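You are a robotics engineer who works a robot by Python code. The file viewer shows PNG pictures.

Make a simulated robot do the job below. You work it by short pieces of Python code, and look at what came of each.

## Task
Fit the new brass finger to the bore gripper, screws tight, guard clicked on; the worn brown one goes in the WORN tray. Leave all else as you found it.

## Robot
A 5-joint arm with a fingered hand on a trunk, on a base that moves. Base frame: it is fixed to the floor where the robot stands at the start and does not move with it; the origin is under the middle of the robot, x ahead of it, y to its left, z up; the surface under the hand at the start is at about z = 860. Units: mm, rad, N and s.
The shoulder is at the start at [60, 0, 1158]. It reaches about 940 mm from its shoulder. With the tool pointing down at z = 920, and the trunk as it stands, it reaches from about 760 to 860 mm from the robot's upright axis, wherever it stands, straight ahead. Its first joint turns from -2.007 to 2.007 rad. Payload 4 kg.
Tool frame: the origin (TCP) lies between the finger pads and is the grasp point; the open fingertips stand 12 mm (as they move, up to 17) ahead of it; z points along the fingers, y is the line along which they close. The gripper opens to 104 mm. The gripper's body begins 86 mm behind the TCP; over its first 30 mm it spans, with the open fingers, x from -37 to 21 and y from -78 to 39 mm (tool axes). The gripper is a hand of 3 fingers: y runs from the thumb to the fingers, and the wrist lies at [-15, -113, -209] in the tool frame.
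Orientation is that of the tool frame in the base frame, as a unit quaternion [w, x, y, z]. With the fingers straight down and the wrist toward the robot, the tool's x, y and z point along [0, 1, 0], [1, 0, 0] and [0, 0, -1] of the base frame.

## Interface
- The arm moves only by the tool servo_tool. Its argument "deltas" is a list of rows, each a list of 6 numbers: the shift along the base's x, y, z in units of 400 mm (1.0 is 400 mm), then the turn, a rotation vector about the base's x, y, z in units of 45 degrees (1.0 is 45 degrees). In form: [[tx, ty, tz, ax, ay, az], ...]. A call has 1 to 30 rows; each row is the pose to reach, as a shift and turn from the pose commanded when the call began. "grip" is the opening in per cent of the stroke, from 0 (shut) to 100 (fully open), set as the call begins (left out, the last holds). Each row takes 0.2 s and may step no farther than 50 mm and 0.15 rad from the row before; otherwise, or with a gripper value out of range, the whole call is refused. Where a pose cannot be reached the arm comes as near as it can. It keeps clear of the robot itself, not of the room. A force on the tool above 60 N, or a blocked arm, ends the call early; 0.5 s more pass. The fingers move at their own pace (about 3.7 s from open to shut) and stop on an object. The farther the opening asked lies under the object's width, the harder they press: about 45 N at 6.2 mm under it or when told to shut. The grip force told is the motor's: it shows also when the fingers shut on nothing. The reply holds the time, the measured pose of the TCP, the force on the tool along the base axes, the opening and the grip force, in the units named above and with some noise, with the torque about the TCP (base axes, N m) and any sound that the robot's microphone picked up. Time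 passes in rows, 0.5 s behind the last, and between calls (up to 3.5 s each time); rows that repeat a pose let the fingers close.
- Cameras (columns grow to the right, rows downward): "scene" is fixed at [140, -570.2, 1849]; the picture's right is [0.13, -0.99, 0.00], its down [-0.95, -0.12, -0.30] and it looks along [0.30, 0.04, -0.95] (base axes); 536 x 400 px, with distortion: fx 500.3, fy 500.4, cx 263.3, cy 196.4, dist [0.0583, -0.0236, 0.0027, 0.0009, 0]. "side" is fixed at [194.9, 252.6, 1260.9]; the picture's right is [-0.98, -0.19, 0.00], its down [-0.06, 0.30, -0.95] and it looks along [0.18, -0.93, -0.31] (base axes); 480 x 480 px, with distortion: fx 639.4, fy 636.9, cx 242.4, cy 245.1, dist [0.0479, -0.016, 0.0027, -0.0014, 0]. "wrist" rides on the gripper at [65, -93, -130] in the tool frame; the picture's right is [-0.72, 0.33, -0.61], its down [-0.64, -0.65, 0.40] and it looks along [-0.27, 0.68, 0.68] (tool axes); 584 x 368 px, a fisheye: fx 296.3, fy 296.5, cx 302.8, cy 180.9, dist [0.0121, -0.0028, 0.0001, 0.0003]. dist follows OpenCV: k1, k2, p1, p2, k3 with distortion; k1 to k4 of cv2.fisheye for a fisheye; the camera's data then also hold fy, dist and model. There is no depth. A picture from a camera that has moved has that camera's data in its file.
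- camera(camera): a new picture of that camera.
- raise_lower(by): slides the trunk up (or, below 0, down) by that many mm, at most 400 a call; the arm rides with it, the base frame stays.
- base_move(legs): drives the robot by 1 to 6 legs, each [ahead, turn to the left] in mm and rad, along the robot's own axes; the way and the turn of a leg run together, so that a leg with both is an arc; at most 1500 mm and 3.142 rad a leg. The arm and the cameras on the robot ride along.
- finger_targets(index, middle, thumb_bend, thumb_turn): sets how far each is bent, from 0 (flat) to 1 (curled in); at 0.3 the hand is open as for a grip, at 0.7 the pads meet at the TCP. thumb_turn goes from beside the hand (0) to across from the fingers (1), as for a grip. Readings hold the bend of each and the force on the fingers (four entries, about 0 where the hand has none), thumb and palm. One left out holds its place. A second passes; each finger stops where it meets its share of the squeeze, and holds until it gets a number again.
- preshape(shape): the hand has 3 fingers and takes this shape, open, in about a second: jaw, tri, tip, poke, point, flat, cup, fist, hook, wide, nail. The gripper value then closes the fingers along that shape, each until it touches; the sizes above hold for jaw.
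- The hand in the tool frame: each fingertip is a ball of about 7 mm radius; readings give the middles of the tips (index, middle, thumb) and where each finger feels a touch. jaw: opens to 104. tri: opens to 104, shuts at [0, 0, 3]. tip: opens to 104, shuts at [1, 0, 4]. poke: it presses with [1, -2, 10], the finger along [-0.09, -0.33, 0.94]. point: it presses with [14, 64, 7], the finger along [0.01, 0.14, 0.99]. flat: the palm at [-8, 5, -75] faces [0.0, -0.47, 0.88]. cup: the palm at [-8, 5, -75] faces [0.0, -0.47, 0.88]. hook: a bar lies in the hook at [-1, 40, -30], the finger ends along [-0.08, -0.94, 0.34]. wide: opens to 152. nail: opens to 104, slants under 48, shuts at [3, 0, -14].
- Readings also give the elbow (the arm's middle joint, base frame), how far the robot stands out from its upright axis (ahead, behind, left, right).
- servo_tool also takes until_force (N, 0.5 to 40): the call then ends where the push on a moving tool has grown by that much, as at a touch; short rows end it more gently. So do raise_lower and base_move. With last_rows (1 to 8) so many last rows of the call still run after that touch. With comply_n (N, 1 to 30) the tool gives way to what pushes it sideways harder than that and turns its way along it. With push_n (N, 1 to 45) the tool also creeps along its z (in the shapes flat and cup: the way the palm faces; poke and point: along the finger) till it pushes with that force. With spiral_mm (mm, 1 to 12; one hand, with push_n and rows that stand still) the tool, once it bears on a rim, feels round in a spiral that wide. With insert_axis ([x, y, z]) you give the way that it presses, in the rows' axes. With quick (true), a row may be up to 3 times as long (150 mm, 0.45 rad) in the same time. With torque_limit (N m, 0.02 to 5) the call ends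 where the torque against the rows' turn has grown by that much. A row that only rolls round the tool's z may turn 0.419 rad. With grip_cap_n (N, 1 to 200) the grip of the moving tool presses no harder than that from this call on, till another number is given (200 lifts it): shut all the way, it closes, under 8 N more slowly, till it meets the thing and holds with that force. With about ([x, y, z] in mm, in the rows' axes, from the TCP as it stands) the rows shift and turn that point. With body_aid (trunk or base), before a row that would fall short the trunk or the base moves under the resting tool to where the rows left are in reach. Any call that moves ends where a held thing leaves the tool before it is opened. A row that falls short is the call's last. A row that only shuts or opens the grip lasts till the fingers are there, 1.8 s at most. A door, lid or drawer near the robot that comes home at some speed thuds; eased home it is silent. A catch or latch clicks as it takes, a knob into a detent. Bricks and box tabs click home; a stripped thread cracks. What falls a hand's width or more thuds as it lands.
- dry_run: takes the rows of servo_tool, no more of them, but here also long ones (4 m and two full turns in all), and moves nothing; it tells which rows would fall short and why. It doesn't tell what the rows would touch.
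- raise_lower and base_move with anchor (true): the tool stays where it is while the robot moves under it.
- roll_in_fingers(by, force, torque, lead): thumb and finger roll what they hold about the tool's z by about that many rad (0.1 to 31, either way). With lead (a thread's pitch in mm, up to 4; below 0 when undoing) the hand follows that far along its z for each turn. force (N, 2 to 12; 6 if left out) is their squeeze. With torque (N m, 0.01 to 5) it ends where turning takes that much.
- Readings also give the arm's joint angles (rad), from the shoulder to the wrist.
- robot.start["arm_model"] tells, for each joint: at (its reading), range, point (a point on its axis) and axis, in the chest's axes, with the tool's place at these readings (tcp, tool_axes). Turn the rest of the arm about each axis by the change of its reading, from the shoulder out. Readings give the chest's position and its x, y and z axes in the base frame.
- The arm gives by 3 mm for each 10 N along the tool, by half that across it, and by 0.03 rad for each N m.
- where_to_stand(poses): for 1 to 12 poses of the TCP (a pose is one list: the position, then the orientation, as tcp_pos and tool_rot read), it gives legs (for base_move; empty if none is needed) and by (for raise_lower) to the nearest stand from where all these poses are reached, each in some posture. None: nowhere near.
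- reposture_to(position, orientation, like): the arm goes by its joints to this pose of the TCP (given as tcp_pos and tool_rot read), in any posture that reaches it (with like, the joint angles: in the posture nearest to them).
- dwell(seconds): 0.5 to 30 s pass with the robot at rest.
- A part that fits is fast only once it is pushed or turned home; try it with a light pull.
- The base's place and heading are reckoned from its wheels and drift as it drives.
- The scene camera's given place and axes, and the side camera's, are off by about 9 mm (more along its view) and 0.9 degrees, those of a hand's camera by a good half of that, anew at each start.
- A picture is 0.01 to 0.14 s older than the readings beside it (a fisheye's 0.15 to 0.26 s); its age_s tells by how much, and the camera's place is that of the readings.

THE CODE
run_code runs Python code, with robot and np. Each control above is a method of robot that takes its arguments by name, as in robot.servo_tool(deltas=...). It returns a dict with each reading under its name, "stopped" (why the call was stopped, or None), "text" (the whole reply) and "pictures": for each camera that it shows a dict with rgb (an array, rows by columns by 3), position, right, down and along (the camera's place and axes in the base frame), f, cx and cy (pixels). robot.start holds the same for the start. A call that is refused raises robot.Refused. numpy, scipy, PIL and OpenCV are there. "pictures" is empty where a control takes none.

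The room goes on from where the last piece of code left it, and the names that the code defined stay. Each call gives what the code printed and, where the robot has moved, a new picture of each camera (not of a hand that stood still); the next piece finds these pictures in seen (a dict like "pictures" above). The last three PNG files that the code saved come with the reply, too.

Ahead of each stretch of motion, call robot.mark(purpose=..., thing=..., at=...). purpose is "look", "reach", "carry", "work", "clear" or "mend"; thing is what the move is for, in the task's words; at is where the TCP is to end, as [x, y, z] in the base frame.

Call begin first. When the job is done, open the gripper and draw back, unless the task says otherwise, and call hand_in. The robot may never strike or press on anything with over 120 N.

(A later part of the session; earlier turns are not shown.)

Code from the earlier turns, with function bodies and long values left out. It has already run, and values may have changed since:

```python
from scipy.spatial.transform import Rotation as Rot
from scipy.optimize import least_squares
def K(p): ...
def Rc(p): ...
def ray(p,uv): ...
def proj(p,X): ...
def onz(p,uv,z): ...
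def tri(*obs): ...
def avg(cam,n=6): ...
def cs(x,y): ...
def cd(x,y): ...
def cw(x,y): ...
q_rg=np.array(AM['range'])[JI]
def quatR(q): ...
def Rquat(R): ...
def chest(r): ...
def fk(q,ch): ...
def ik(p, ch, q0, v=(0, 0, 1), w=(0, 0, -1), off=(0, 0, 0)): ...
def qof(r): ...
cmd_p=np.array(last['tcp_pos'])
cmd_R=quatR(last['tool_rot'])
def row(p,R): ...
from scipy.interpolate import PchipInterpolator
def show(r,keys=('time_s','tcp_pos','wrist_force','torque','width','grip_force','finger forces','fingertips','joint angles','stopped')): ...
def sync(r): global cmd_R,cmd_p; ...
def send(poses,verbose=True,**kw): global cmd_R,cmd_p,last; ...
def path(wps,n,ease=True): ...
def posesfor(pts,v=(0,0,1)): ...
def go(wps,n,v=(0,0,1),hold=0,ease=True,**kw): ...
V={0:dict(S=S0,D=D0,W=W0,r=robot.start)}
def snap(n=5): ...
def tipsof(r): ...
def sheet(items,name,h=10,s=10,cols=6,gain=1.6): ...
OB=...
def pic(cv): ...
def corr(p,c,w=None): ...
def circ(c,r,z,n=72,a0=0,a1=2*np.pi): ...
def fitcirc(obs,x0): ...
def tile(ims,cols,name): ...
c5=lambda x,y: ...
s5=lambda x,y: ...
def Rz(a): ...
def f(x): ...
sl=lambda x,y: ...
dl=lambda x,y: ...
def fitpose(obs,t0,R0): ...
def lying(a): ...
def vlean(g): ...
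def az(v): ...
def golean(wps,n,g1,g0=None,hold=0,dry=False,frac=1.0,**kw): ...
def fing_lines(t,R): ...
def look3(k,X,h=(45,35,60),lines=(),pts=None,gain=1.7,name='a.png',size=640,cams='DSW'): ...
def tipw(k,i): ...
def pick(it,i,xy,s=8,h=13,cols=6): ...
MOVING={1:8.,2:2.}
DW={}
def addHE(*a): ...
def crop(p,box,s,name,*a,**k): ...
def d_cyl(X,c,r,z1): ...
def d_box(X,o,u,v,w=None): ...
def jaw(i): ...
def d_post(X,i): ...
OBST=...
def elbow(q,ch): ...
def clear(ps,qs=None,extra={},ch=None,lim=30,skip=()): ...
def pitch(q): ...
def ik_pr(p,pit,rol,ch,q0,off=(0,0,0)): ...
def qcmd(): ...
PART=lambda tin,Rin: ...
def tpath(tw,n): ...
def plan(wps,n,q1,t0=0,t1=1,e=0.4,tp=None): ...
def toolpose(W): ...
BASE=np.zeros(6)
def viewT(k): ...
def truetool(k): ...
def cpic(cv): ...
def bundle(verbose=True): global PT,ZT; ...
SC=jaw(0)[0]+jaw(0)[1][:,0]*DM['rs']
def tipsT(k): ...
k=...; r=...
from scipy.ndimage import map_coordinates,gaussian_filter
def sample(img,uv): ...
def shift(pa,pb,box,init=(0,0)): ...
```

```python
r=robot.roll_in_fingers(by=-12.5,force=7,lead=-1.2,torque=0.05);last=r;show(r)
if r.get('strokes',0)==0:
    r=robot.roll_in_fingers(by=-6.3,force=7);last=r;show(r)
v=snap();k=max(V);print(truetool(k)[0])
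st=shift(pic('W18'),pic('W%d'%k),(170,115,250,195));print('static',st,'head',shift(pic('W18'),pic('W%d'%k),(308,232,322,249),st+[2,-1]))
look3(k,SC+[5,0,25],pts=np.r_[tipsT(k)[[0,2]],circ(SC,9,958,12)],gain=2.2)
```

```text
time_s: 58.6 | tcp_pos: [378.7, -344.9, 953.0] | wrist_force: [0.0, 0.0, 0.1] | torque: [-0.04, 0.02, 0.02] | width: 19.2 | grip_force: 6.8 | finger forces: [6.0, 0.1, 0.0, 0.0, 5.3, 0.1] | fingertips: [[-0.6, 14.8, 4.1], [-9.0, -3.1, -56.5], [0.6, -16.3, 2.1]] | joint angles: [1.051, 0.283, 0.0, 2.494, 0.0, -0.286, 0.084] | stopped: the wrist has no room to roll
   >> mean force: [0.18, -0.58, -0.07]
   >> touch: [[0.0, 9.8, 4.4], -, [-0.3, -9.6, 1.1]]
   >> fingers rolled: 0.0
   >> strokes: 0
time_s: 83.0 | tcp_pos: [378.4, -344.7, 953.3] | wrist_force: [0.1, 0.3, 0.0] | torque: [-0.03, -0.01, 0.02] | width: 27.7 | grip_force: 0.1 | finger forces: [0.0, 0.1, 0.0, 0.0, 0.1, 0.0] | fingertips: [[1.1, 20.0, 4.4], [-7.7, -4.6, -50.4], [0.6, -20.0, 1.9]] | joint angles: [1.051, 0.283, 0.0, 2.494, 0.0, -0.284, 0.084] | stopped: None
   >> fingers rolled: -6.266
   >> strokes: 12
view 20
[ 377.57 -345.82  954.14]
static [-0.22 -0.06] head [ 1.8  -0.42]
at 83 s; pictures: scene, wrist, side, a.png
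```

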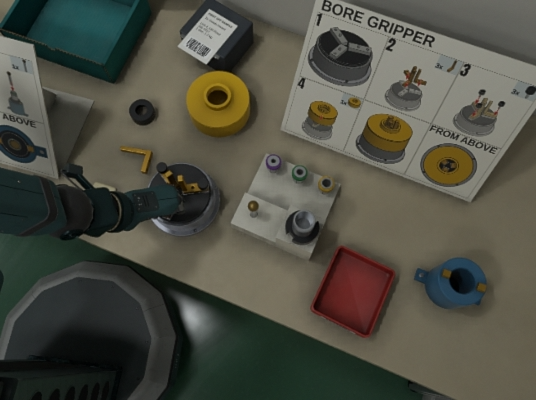

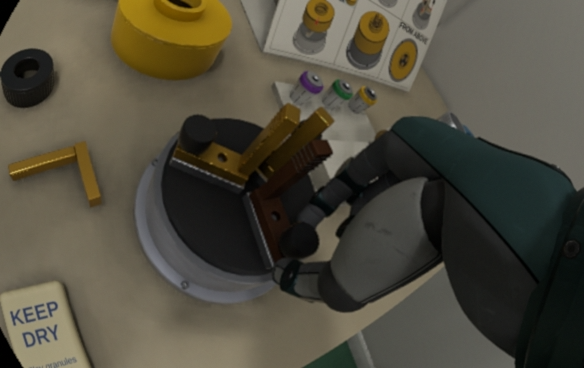

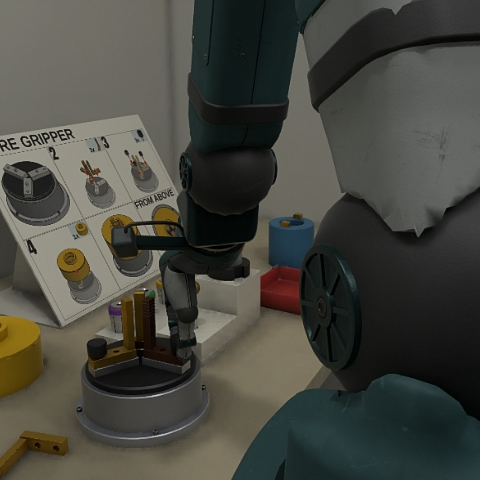

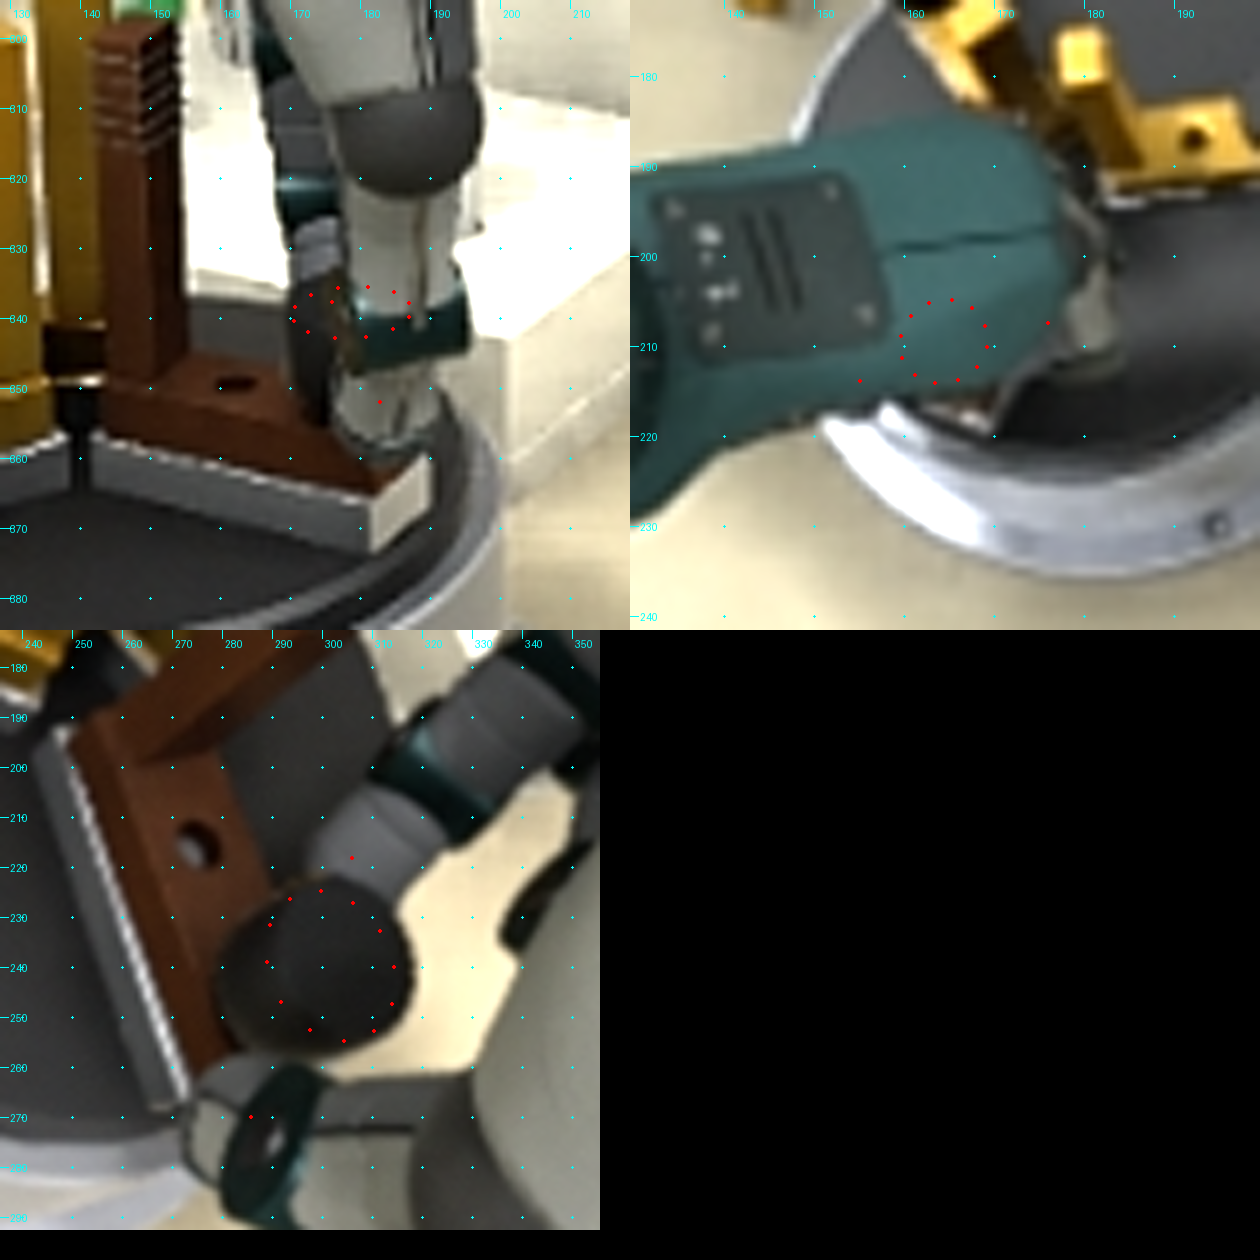

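```python
def headshift(k,init):
    a=pic('W20');b=pic('W%d'%k)
    g=proj(cpic('W%d'%k),SC+[0,0,28])-proj(cpic('W20'),SC+[0,0,28])
    return shift(a,b,(309,231,324,249),g+np.array([1,-.5])*init)-g
sync(last)
r=golean([cmd_p+[0.2,0.5,3.0]],1,-3,verbose=False)
r=robot.roll_in_fingers(by=-6.3,force=6);last=r;show(r)
v=snap();k=max(V);print(truetool(k)[0],'head',headshift(k,1.3),'side',shift(pic('D20'),pic('D%d'%k),(168,331,175,341),(0,-1)))
look3(k,SC+[5,0,25],h=(25,35,45),pts=np.r_[circ(SC,9,958,12)],gain=3,cams='DW')
```

```text
time_s: 110.1 | tcp_pos: [378.1, -345.1, 957.4] | wrist_force: [-0.4, 0.3, 0.4] | torque: [0.03, 0.02, 0.03] | width: 21.0 | grip_force: 0.0 | finger forces: [0.1, 0.1, 0.0, 0.1, 0.1, 0.1] | fingertips: [[-0.2, 19.8, 5.5], [-8.5, -3.5, -50.3], [-0.4, -19.7, 2.8]] | joint angles: [1.049, 0.271, 0.0, 2.496, 0.0, -0.274, 0.086] | stopped: None
   >> mean force: [0.08, -0.31, 0.26]
   >> fingers rolled: -6.301
   >> strokes: 12
view 21
[ 378.61 -344.82  957.36] head [ 0.64 -1.17] side [-0.37 -0.18]
at 110 s; pictures: scene, wrist, side, a.png
```

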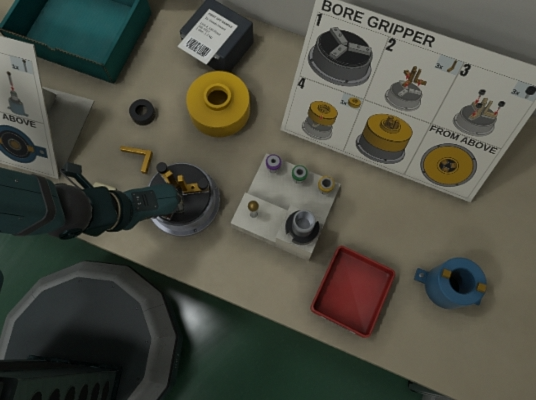

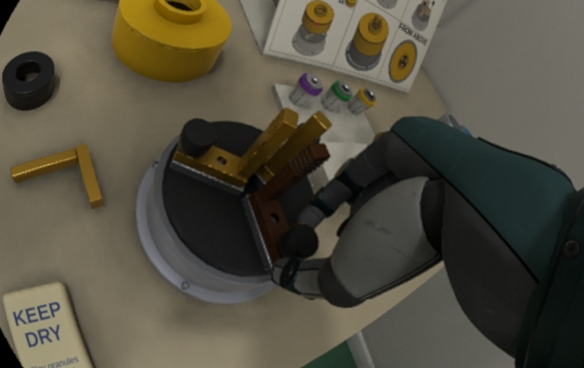

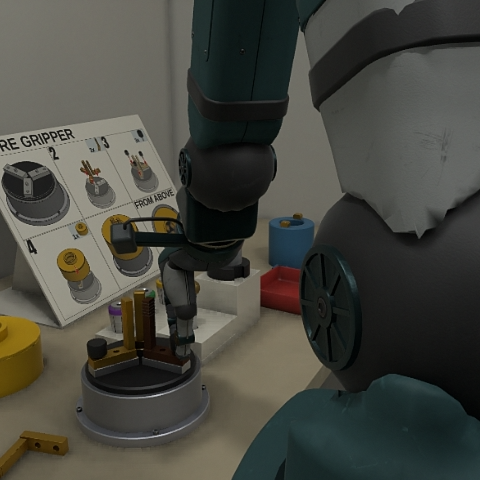

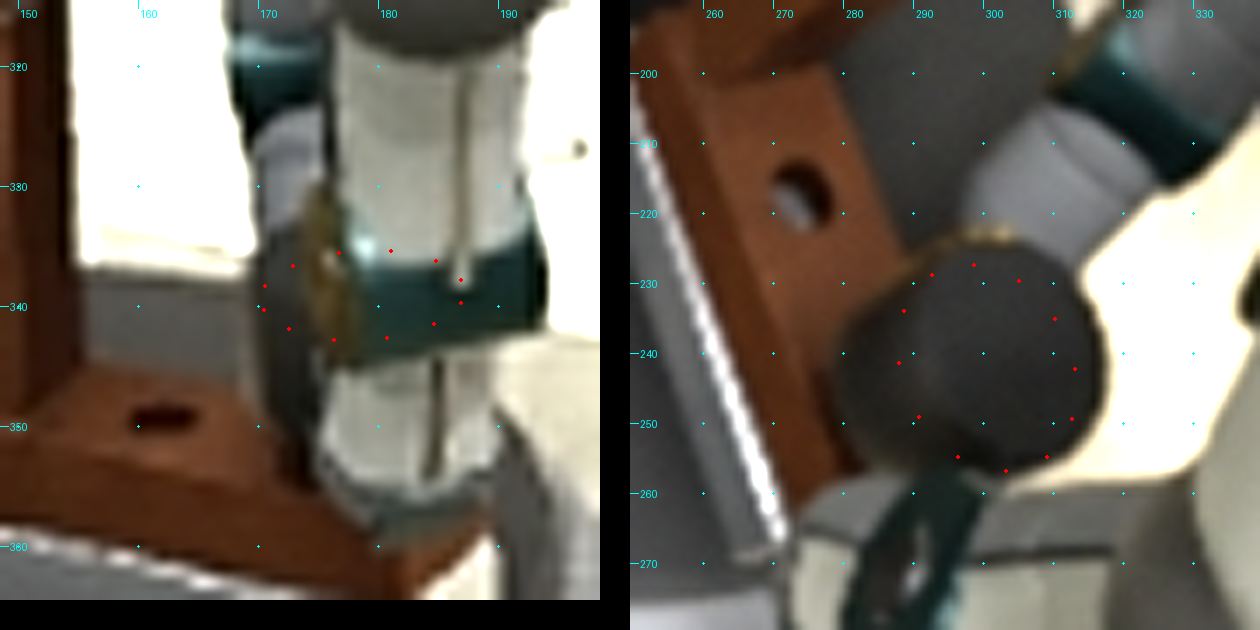

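```python
def fitW(k,o,verbose=True,slack=1.):
    X=np.array([a for a,_ in o]);U=np.array([b for _,b in o])
    def f(x):
        DW[k]=x;return np.r_[(proj(cpic('W%d'%k),X)-U).ravel()/.25,x/np.array([.8,.8,.8,2.5,2.5,2.5])/slack]
    s=least_squares(f,np.zeros(6),loss='soft_l1',f_scale=1.5);DW[k]=s.x
    if verbose: print('DW',k,s.x,'res',(s.fun[:-6]*.25).round(1))
def track(k0,k,pts,h=7):
    A,B=cpic('W%d'%k0),cpic('W%d'%k);o=[]
    for X in pts:
        ua,ub=proj(A,X),proj(B,X);u=ua.round().astype(int)
        o.append((X,ua+shift(A,B,(u[0]-h,u[1]-h,u[0]+h+1,u[1]+h+1),ub-ua)))
    return o
cand=[(n,'W17') for n in('ring','bolt1','bolt2','dh0','dh2','purple','green','yellow','cardBL','cardBR','f1','f2','fw')]
it=[(n+' '+c,pic(c),proj(cpic(c),PT[n])) for n,c in cand]
sheet(it,'a.png',h=13,s=8,gain=2)
TR=[PT[n] for n in('ring','bolt1','dh2','purple','yellow','f1','f2')]+[jaw(0)[0]+jaw(0)[1]@[29,-8,-7]]
for k in(18,19,20,21): fitW(k,track(17,k,TR))
def headrise(k,init,k0=17):
    g=proj(cpic('W%d'%k),SC+[0,0,26])-proj(cpic('W%d'%k0),SC+[0,0,26])
    return shift(pic('W%d'%k0),pic('W%d'%k),(305,234,319,253),g+np.array([1,-.5])*init)-g
for k,i in((18,0),(19,.6),(20,2),(21,3)): print(k,headrise(k,i))
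```

```text
DW 18 [-0.23  0.46 -2.01 -0.33  0.77 -0.24] res [ 0.2 -0.2 -0.   0.1 -0.   0.   0.   0.1 -0.1 -0.2 -0.2 -0.1 -0.1  0.1  0.2  0.1]
DW 19 [-0.25  0.5  -2.17  0.04  0.74 -0.56] res [ 0.1 -0.1  0.1 -0.  -0.  -0.  -0.1 -0.1 -0.   0.  -0.1 -0.1  0.   0.1 -0.   0.2]
DW 20 [-0.15  0.42 -2.1  -0.38  1.24 -0.49] res [ 0.2 -0.1  0.1  0.1  0.1 -0.1  0.   0.1 -0.1 -0.1 -1.1 -1.3  0.2  0.3 -0.1  0.3]
DW 21 [-0.89  0.28 -2.02 -1.01  0.74  0.32] res [-0.1  0.1  0.  -0.1  0.  -0.3  0.1  0.1  0.  -0.   0.   0.2 -0.1 -0.   0.   0. ]
18 [-0.08 -0.34]
19 [ 0.66 -0.38]
20 [ 1.96 -0.92]
21 [ 3.5  -1.26]
at 110 s; pictures: a.png
```

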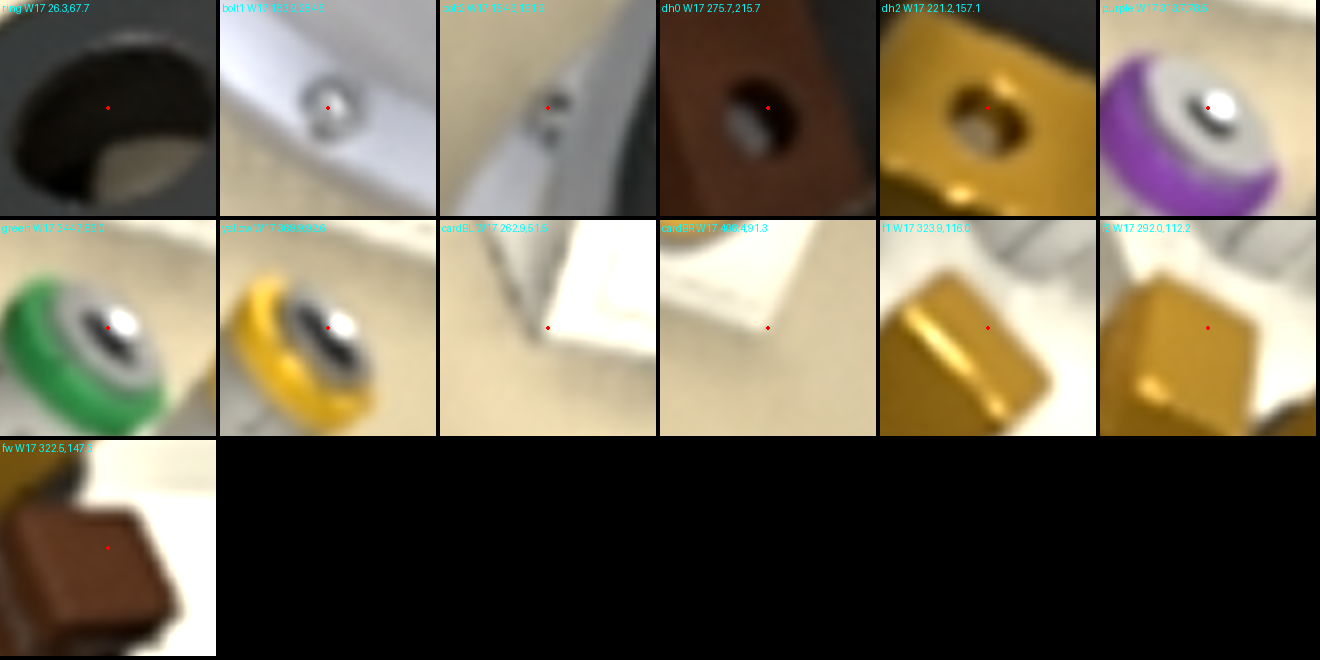

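```python
xy=[(115,118),(331,109),None,(761,119),(987,122),(1212,112),(112,332),(330,332),(546,334),(767,332),(978,345),(1195,346),(94,565)]
for i,(n,c) in enumerate(cand):
    if xy[i]: OB[n][c]=pick(it,i,xy[i])
MOVING[17]=3
fitW(17,[(PT[n],o['W17']) for n,o in OB.items() if 'W17' in o],slack=3)
for k in(18,19,20,21): fitW(k,track(17,k,TR),False);print(k,DW[k])
r=robot.roll_in_fingers(by=-6.3,force=6);last=r;show(r)
v=snap();k=max(V);fitW(k,track(17,k,TR));print(headrise(k,4.5))
look3(k,SC+[5,0,25],h=(25,35,45),pts=np.r_[circ(SC,9,958,12)],gain=3,cams='DW')
```

```text
DW 17 [0.28 0.17 1.72 3.63 0.85 1.38] res [-0.  -0.   0.3  0.1  0.2  0.   0.5 -0.1  0.6 -0.3 -0.5  0.3 -0.4  0.1 -0.1  0.   0.1  0.2 -0.3  0.1  0.  -0.2 -0.3 -0.2]
18 [ 0.01  0.56 -0.46  2.99  0.53  1.4 ]
19 [-0.03  0.62 -0.64  3.35  0.37  0.91]
20 [ 0.1   0.56 -0.54  2.81  1.23  0.93]
21 [-0.64  0.4  -0.38  2.27  1.05  1.84]
time_s: 134.6 | tcp_pos: [378.1, -345.1, 957.4] | wrist_force: [-0.3, 0.2, -0.8] | torque: [-0.03, 0.0, -0.01] | width: 23.2 | grip_force: 0.0 | finger forces: [0.0, 0.0, 0.0, 0.0, 0.0, 0.1] | fingertips: [[0.8, 18.7, 5.3], [-8.4, -3.0, -49.9], [-0.4, -19.7, 2.8]] | joint angles: [1.049, 0.271, 0.0, 2.496, 0.0, -0.274, 0.086] | stopped: None
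   >> mean force: [0.82, -1.34, 0.03]
   >> fingers rolled: -6.318
   >> strokes: 11
view 22
DW 22 [-0.69  0.43 -0.35  2.27  1.13  1.84] res [-0.1  0.1 -0.  -0.1  0.  -0.3  0.   0.1 -0.   0.   0.   0.1 -0.   0.   0.1  0.1]
[ 4.26 -0.75]
at 135 s; pictures: scene, wrist, side, a.png
```

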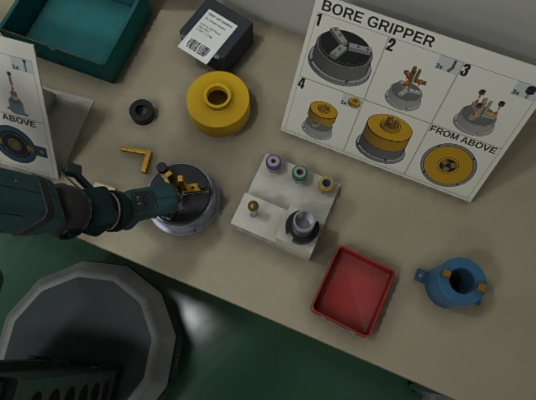

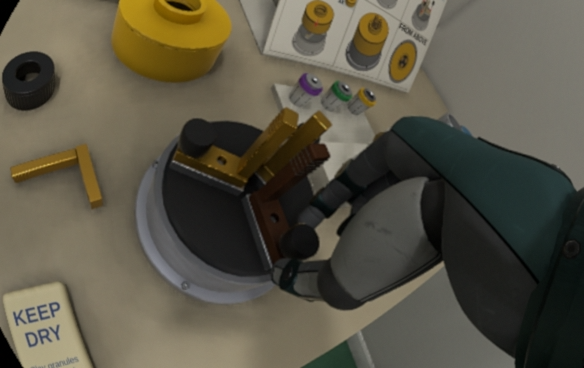

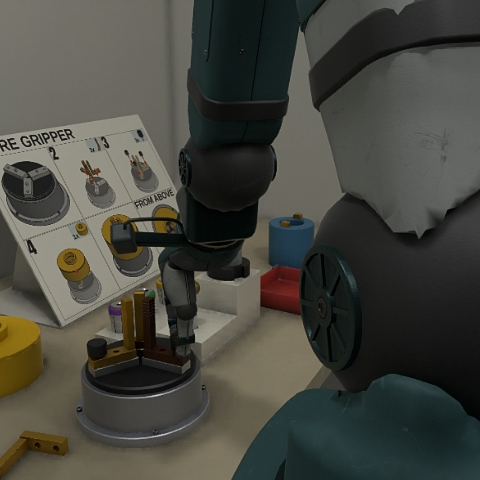

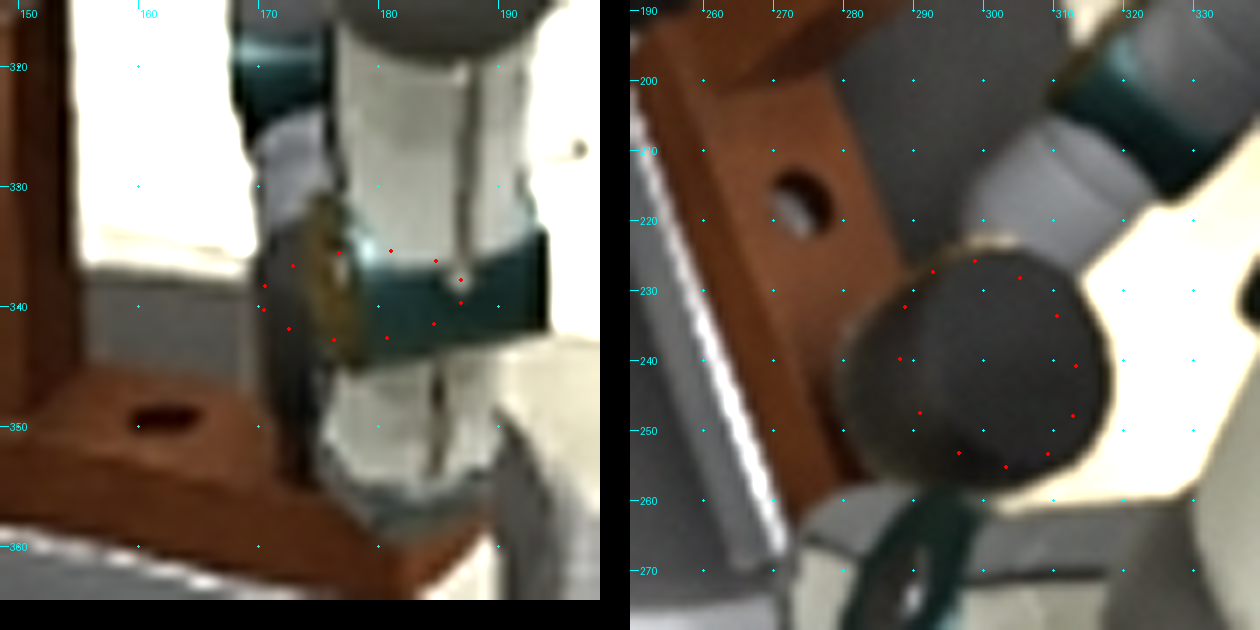

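```python
r=send([(cmd_p,cmd_R)]*4,grip=0,grip_cap_n=6)
v=snap(3);ka=max(V);pA=(cmd_p.copy(),cmd_R.copy())
r=golean([cmd_p+[0,0,4]],2,-3,hold=2)
v=snap();k=max(V);fitW(k,track(17,k,TR));print(headrise(k,8),'in hand',shift(pic('W%d'%ka),pic('W%d'%k),(305,232,322,251)))
look3(k,SC+[5,0,25],h=(25,35,45),pts=np.r_[circ(SC,9,958,12)],gain=3,cams='DW')
```

```text
time_s: 136.2 | tcp_pos: [378.2, -343.7, 957.6] | wrist_force: [1.3, -1.6, 0.8] | torque: [0.01, 0.01, 0.01] | width: 17.1 | grip_force: 6.1 | finger forces: [6.2, 0.1, 0.0, 0.1, 4.0, 0.0] | fingertips: [[-0.4, 15.5, 4.6], [-8.9, -2.7, -56.3], [0.1, -15.6, 1.9]] | joint angles: [1.049, 0.271, 0.0, 2.494, 0.0, -0.274, 0.086] | stopped: None
   >> mean force: [0.97, -0.98, 0.2]
   >> touch: [[-0.4, 9.7, 4.4], -, [-0.1, -9.8, 3.2]]
   >> joints allow a turn about the tool's z of: [0.0, 0.0]
view 23
time_s: 137.2 | tcp_pos: [378.1, -343.5, 961.9] | wrist_force: [0.8, 0.1, -0.2] | torque: [0.01, -0.02, -0.01] | width: 16.7 | grip_force: 5.7 | finger forces: [5.0, 0.0, 0.0, 0.0, 4.5, 0.0] | fingertips: [[0.0, 14.3, 4.1], [-9.2, -2.0, -58.5], [0.2, -17.3, 2.0]] | joint angles: [1.049, 0.258, 0.0, 2.494, 0.0, -0.262, 0.086] | stopped: None
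   >> mean force: [0.03, -0.35, -0.23]
   >> touch: [[0.3, 8.8, 4.8], -, [0.0, -11.1, 2.9]]
   >> joints allow a turn about the tool's z of: [0.0, 0.0]
view 24
DW 24 [-0.26 -0.53 -0.56  3.71  2.52  2.33] res [ 0.1  0.2 -0.3  0.1 -0.3 -0.2 -0.1 -0.  -0.1  0.1  0.2  0.3  0.  -0.   0.3 -0.3]
[ 6.55 -1.3 ] in hand [-0.24  0.6 ]
at 137 s; pictures: scene, wrist, side, a.png
```

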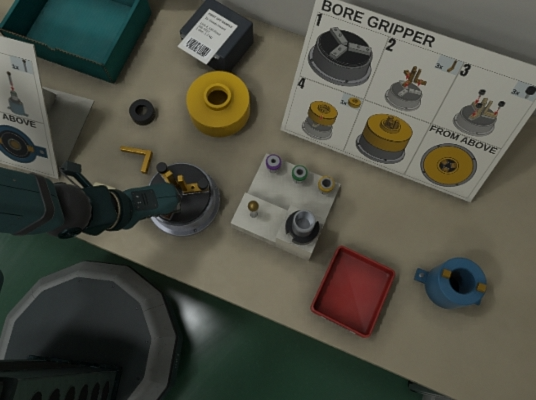

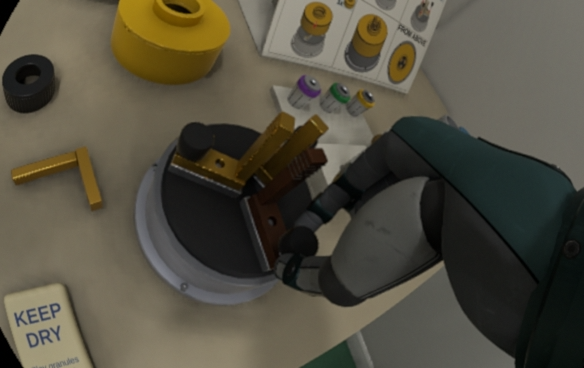

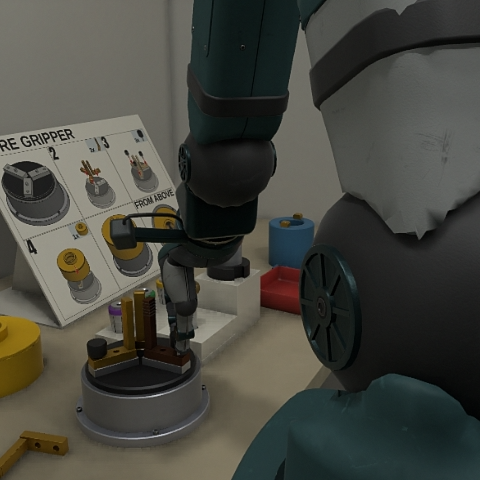

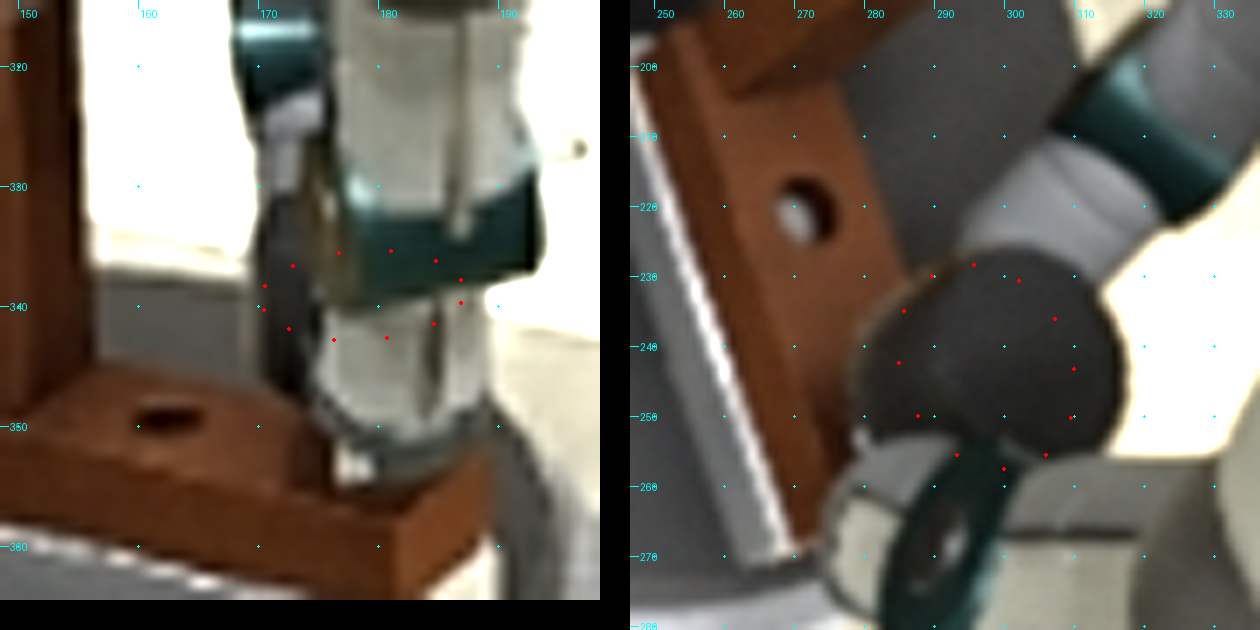

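```python
robot.mark(purpose='clear',thing='screw of the worn finger',at=[378.6,-344.2,1052])
r=golean([cmd_p+[0,0,-3]],1,-3,hold=0,verbose=False)
r=send([(cmd_p,cmd_R)],grip=27)
r=robot.raise_lower(by=95);last=r;show(r);sync(r);print(r['chest position'])
robot.mark(purpose='reach',thing='worn brown finger',at=[410,-352,987])
r=robot.preshape(shape='jaw');last=r;show(r)
v=snap();k=max(V)
look3(k,SC+[20,0,25],h=(45,35,60),pts=np.r_[circ(SC,9,958,12)],gain=2.2)
```

```text
time_s: 139.3 | tcp_pos: [379.3, -345.3, 958.4] | wrist_force: [-0.3, -0.2, 0.7] | torque: [-0.02, -0.01, 0.01] | width: 27.0 | grip_force: 0.1 | finger forces: [0.0, 0.1, 0.1, 0.0, 0.0, 0.0] | fingertips: [[0.2, 22.1, 3.3], [-8.3, -4.8, -49.0], [-1.4, -21.5, 2.7]] | joint angles: [1.049, 0.269, 0.0, 2.494, 0.0, -0.271, 0.086] | stopped: None
   >> mean force: [0.3, -0.28, 0.0]
   >> joints allow a turn about the tool's z of: [0.0, 0.0]
time_s: 141.0 | tcp_pos: [378.5, -344.9, 1053.1] | wrist_force: [-0.2, -1.2, 0.1] | torque: [-0.01, -0.03, -0.01] | width: 26.3 | grip_force: 0.2 | finger forces: [0.1, 0.1, 0.1, 0.0, 0.1, 0.0] | fingertips: [[-0.1, 20.9, 3.5], [-8.5, -4.4, -46.9], [-1.4, -21.5, 2.7]] | joint angles: [1.049, 0.271, 0.0, 2.494, 0.0, -0.272, 0.086] | stopped: None
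[100.3, 0.3, 1259.7]
time_s: 141.9 | tcp_pos: [378.5, -345.0, 1053.3] | wrist_force: [-0.1, -0.7, -1.3] | torque: [0.0, 0.01, -0.03] | width: 93.8 | grip_force: 0.0 | finger forces: [0.1, 0.0, 0.0, 0.1, 0.0, 0.0] | fingertips: [[5.0, 57.2, 2.8], [-10.9, 51.8, 4.1], [-0.4, -57.0, 1.9]] | joint angles: [1.049, 0.269, 0.0, 2.494, 0.0, -0.272, 0.086] | stopped: None
view 25
at 142 s; pictures: scene, wrist, side, a.png
```

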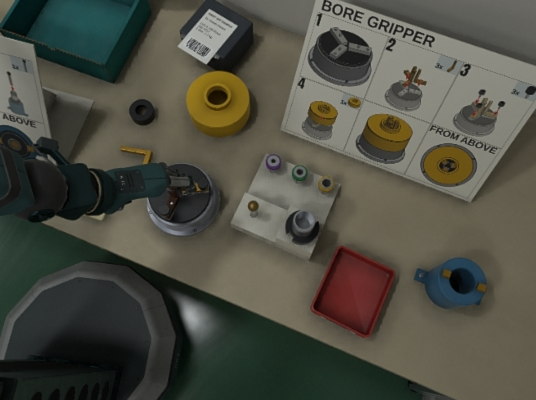

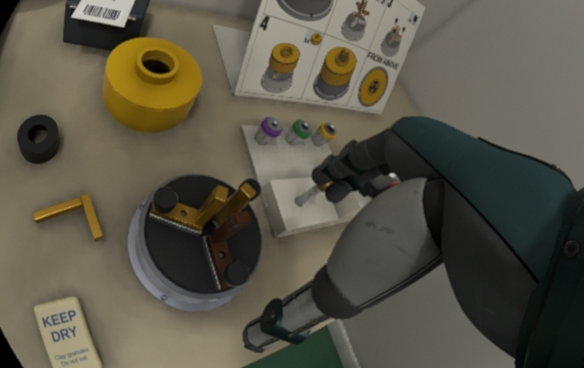

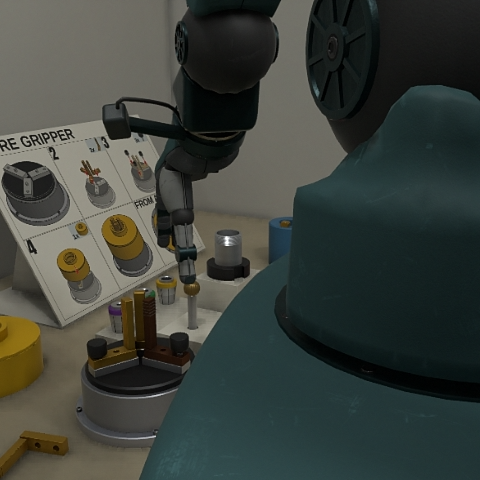

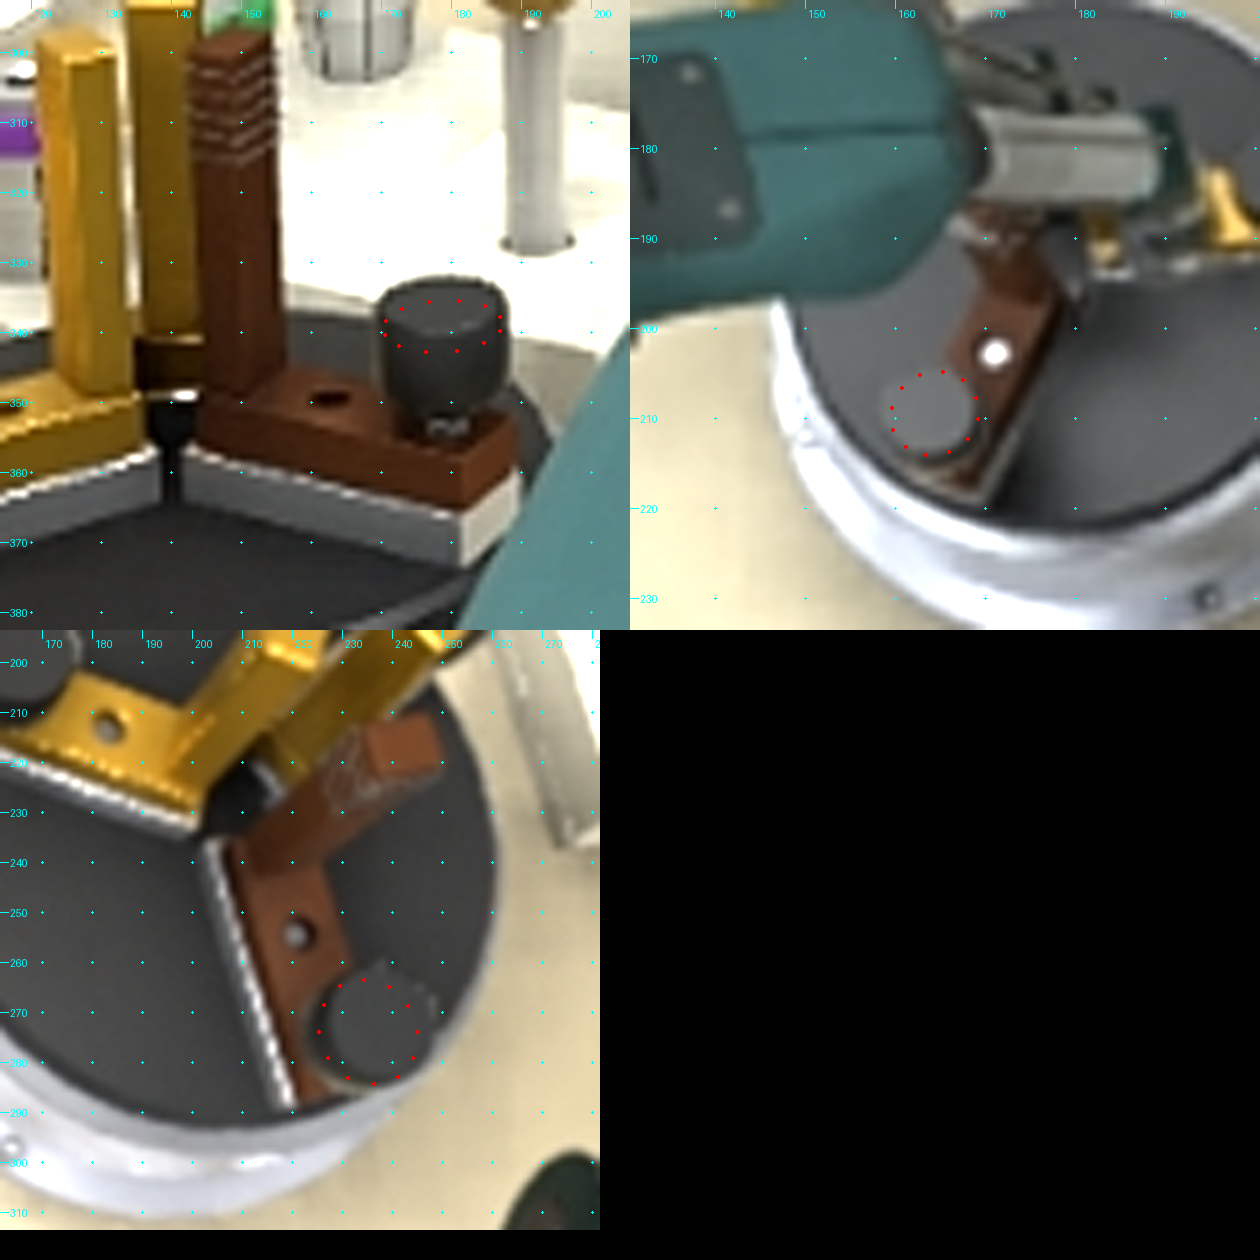

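```python
ch=chest(last)
tj,Rj=jaw(0)
post=tj+Rj@[-15.9,0,52.5]
q1,e=ik(post-BASE[:3],ch,np.array([.95,.7,2.4,-1.3,1.4]),vlean(-80),off=(-2.5,0,3.6));pg,Rg=fk(q1,ch);print(q1,e,pg,az(Rg[:,1]),az(Rj[:,1]))
JAW={'itip':((6,19,4),8),'idip':((8,28,-11),10),'ipip':((10,39,-33),11),'mtip':((-11,19,4),8),'mdip':((-11,32,-11),10),'mpip':((-12,48,-33),11),'ttip':((0,-20,3),9),'tip':((0,-27,-15),11),'tmcp':((0,-38,-45),13)}
OBST['scr0']=lambda X:d_cyl(X,SC,9.5,962)
ps,qs=plan([(.45,pg-50*Rg[:,2]+[0,0,28]),(.8,pg-32*Rg[:,2]+[0,0,1]),(1,pg-14*Rg[:,2])],18,q1,t1=.85)
clear(ps,qs,JAW);clear([(pg,Rg)],[q1],JAW)
print(robot.dry_run(deltas=[row(*x) for x in ps+[(pg,Rg)]])['text'])
# tray pose
TC=np.mean([onz(cpic('S5'),uv,888) for uv in[(341.5,246),(395,272),(367,337),(311,308)]],0);print('tray',TC)
pt=np.array([TC[0]+15,TC[1]+5,862.5+52.5]);q2,e=ik(pt,ch,q1,vlean(-80),off=(-2.5,0,3.6));P2=fk(q2,ch);print(q2,e,P2[0]);clear([P2],[q2],JAW,lim=50)
```

```text
[ 1.04  1.23  2.41 -1.93  1.47] 2.57990086792404e-13 [ 410.98 -352.1   987.59] -112.03448269210833 -104.90339223974144
Traceback (most recent call last):
  File "code41", line 8, in <module>
    ps,qs=plan([(.45,pg-50*Rg[:,2]+[0,0,28]),(.8,pg-32*Rg[:,2]+[0,0,1]),(1,pg-14*Rg[:,2])],18,q1,t1=.85)
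          ~~~~^^^^^^^^^^^^^^^^^^^^^^^^^^^^^^^^^^^^^^^^^^^^^^^^^^^^^^^^^^^^^^^^^^^^^^^^^^^^^^^^^^^^^^^^^^
  File "code23", line 9, in plan
    q=ik_pr(p,pitch(q0)+(pitch(q1)-pitch(q0))*E(i,*(tp or (t0,t1))),q0[4]+(q1[4]-q0[4])*E(i,t0,t1),ch,q);qs.append(q);ps.append(fk(q,ch))
  File "code22", line 42, in ik_pr
    s=least_squares(f,q0[:3]);q=mk(s.x);assert np.linalg.norm(s.fun)<.3 and (q>=q_rg[:,0]).all() and (q<=q_rg[:,1]).all(),(p,q);return q
                                               ^^^^^^^^^^^^^^^^^^^^^^^^^^^^^^^^^^^^^^^^^^^^^^^^^^^^^^^^^^^^^^^^^^^^^^^^^^
AssertionError: (array([ 374.42, -341.41, 1047.04]), array([ 1.07,  0.31,  2.59, -0.53,  0.3 ]))
at 142 s; pictures: none, as the robot has not moved
```

```python
def jplan(tq,n):
    ch=chest(last);q0=qcmd();T=[-1e-3,0]+[t for t,_ in tq]+[1+1e-3];Q=np.array([q0,q0]+[q for _,q in tq]+[tq[-1][1]])
    t=np.arange(1,n+1)/n
    qs=list(PchipInterpolator(T,Q)(t));ps=[fk(q,ch) for q in qs];A=[(cmd_p,cmd_R)]+ps
    print('max step',max(np.linalg.norm(a[0]-b[0]) for a,b in zip(A,A[1:])).round(1),round(max(Rot.from_matrix(a[1]@b[1].T).magnitude() for a,b in zip(A,A[1:])),3),'limits',(np.array(qs)-q_rg[:,0]).min(0),(q_rg[:,1]-np.array(qs)).min(0))
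    return ps,qs
def ikl(p,g,q0,off=(0,0,0)):
    q,e=ik(np.array(p,float),chest(last),q0,vlean(g),off=off);assert e<.1,(e,q);return q
qa=ikl(pg-36*Rg[:,2]+[0,0,14],-52,q1);qb=ikl(pg-15*Rg[:,2],-80,q1);print(qa,qb)
ps,qs=jplan([(.58,qa),(1,qb)],19)
clear(ps,qs,JAW);clear([(pg,Rg)],[q1],JAW);print(np.array([p for p,_ in ps])[::2])
print(robot.dry_run(deltas=[row(*x) for x in ps+[(pg,Rg)]])['text'])
TC=np.mean([onz(cpic('S5'),uv,888) for uv in[(341.5,246),(395,272),(367,337),(311,308)]],0);print('tray',TC)
pt=np.array([TC[0]+15,TC[1]+5,862.5+52.5]);q2,e=ik(pt,ch,q1,vlean(-80),off=(-2.5,0,3.6));P2=fk(q2,ch);print(q2,e,P2[0]);clear([P2],[q2],JAW,lim=50)
```

```text
Traceback (most recent call last):
  File "code42", line 10, in <module>
    qa=ikl(pg-36*Rg[:,2]+[0,0,14],-52,q1);qb=ikl(pg-15*Rg[:,2],-80,q1);print(qa,qb)
  File "code42", line 9, in ikl
    q,e=ik(np.array(p,float),chest(last),q0,vlean(g),off=off);assert e<.1,(e,q);return q
                                                                     ^^^^
AssertionError: (np.float64(30.444622298965633), array([ 1.09,  0.84,  2.57, -1.33,  1.13]))
at 142 s; pictures: none, as the robot has not moved
```

```python
post=tj+Rj@[-16.3,0,52.5]
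q1=ikl(post-BASE[:3],-80,q1,off=(-2.5,0,3.6));pg,Rg=fk(q1,ch)
qa=ikl((408,-385,1038),-45,q1);qb=ikl(pg-8*Rg[:,2]+[0,0,30],-77,q1);qc=ikl(pg-8*Rg[:,2],-80,q1);print(qa,qb)
ps,qs=jplan([(.42,qa),(.8,qb),(1,qc)],20)
clear(ps,qs,JAW);clear([(pg,Rg)],[q1],JAW);print(np.array([p for p,_ in ps])[1::2])
print(robot.dry_run(deltas=[row(*x) for x in ps+[(pg,Rg)]])['text'])
TC=np.mean([onz(cpic('S5'),uv,888) for uv in[(341.5,246),(395,272),(367,337),(311,308)]],0);print('tray',TC)
pt=np.array([TC[0]+15,TC[1]+5,862.5+52.5]);q2,e=ik(pt,ch,q1,vlean(-80),off=(-2.5,0,3.6));P2=fk(q2,ch);print(q2,e,P2[0]);clear([P2],[q2],JAW,lim=50)
```

```text
[ 1.08  0.56  2.54 -0.92  1.03] [ 1.05  1.09  2.52 -1.86  1.43]
max step 12.6 0.163 limits [3.   0.59 2.39 0.06 3.11] [0.87 1.47 0.03 2.29 1.54]
{'post0': (3.8, 'itip', 18), 'post1': (14.1, 'itip', 19), 'post2': (11.6, 'ttip', 19), 'scr0': (16.9, 'mdip', 19)}
{'post0': (4.2, 'mtip', 0), 'post1': (7.1, 'itip', 0), 'post2': (4.5, 'ttip', 0), 'scr0': (19.5, 'mdip', 0)}
[[ 382.79 -348.7  1049.6 ]
 [ 392.11 -358.97 1043.16]
 [ 401.1  -372.21 1039.13]
 [ 407.03 -383.38 1038.16]
 [ 412.53 -389.08 1036.94]
 [ 415.62 -384.16 1035.64]
 [ 412.05 -367.63 1032.04]
 [ 404.06 -349.25 1018.97]
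 [ 402.13 -345.87  998.92]
 [ 404.06 -349.25  988.97]]
every row is in reach
fingertips at the last pose, as now bent (base frame): [[393.0, -408.0, 993.0], [392.0, -407.0, 976.0], [435.0, -298.0, 988.0]]
tray [ 286.39 -715.32  888.  ]
[ 1.43  1.44  1.38 -1.12  1.47] 3.910614671829405e-13 [ 299.17 -708.14  918.09]
{'table': (24.6, 'wr', 0), 'holder': (29.9, 'tmcp', 0), 'stand': (36.0, 'tmcp', 0), 'tray': (10.6, 'mtip', 0)}
at 142 s; pictures: scene, wrist, side
```

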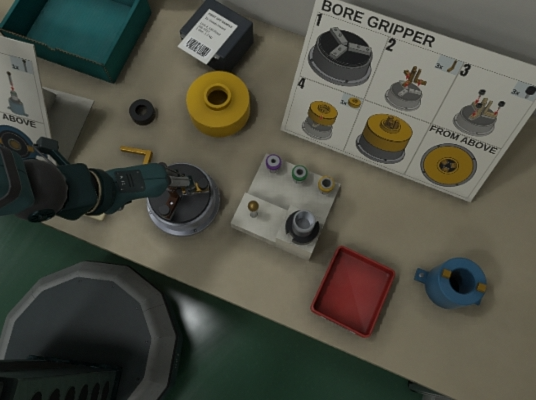

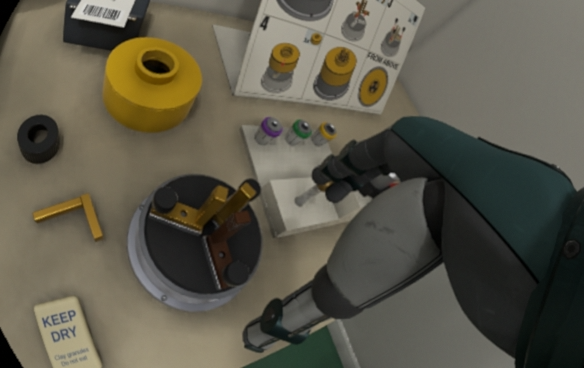

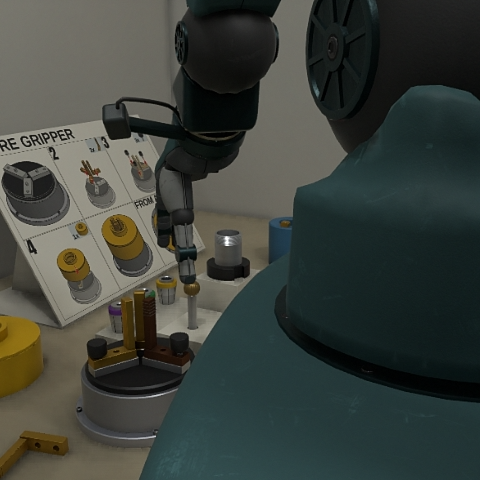

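```python
qb2=ikl(pg-8*Rg[:,2]+[0,0,12],-79.5,q1)
ps,qs=jplan([(.42,qa),(.78,qb),(.89,qb2),(1,qc)],24)
robot.mark(purpose='reach',thing='worn brown finger',at=list(pg))
r=send(ps+[ps[-1]]*2,grip=30)
v=snap();k=max(V);print(truetool(k)[0],cmd_p);print((tipsT(k)-tj)@Rj)
look3(k,post+[-8,0,-10],h=(45,35,80),pts=np.r_[tipsT(k),np.concatenate(fing_lines(tj,Rj)),np.concatenate(fing_lines(*jaw(2))),np.concatenate(fing_lines(*jaw(1)))],gain=2.2)
```

```text
max step 11.2 0.136 limits [3.   0.59 2.39 0.06 3.11] [0.87 1.47 0.03 2.29 1.54]
time_s: 147.5 | tcp_pos: [405.1, -349.1, 988.1] | wrist_force: [-0.7, 0.6, -0.1] | torque: [0.0, 0.0, 0.01] | width: 31.7 | grip_force: 0.0 | finger forces: [0.0, 0.0, 0.0, 0.1, 0.1, 0.0] | fingertips: [[5.5, 22.6, 3.5], [-10.5, 21.9, 3.3], [0.0, -24.0, 3.0]] | joint angles: [1.044, 1.234, 0.0, 2.426, 0.0, -1.948, 1.471] | stopped: None
   >> mean force: [0.12, 0.58, 0.3]
   >> joints allow a turn about the tool's z of: [0.349, 0.0]
view 26
[ 404.12 -349.18  988.21] [ 404.06 -349.25  988.97]
[[ -6.45  21.06  60.94]
 [ -3.64  19.88  45.22]
 [-11.24 -25.34  55.89]]
at 148 s; pictures: scene, wrist, side, a.png
```

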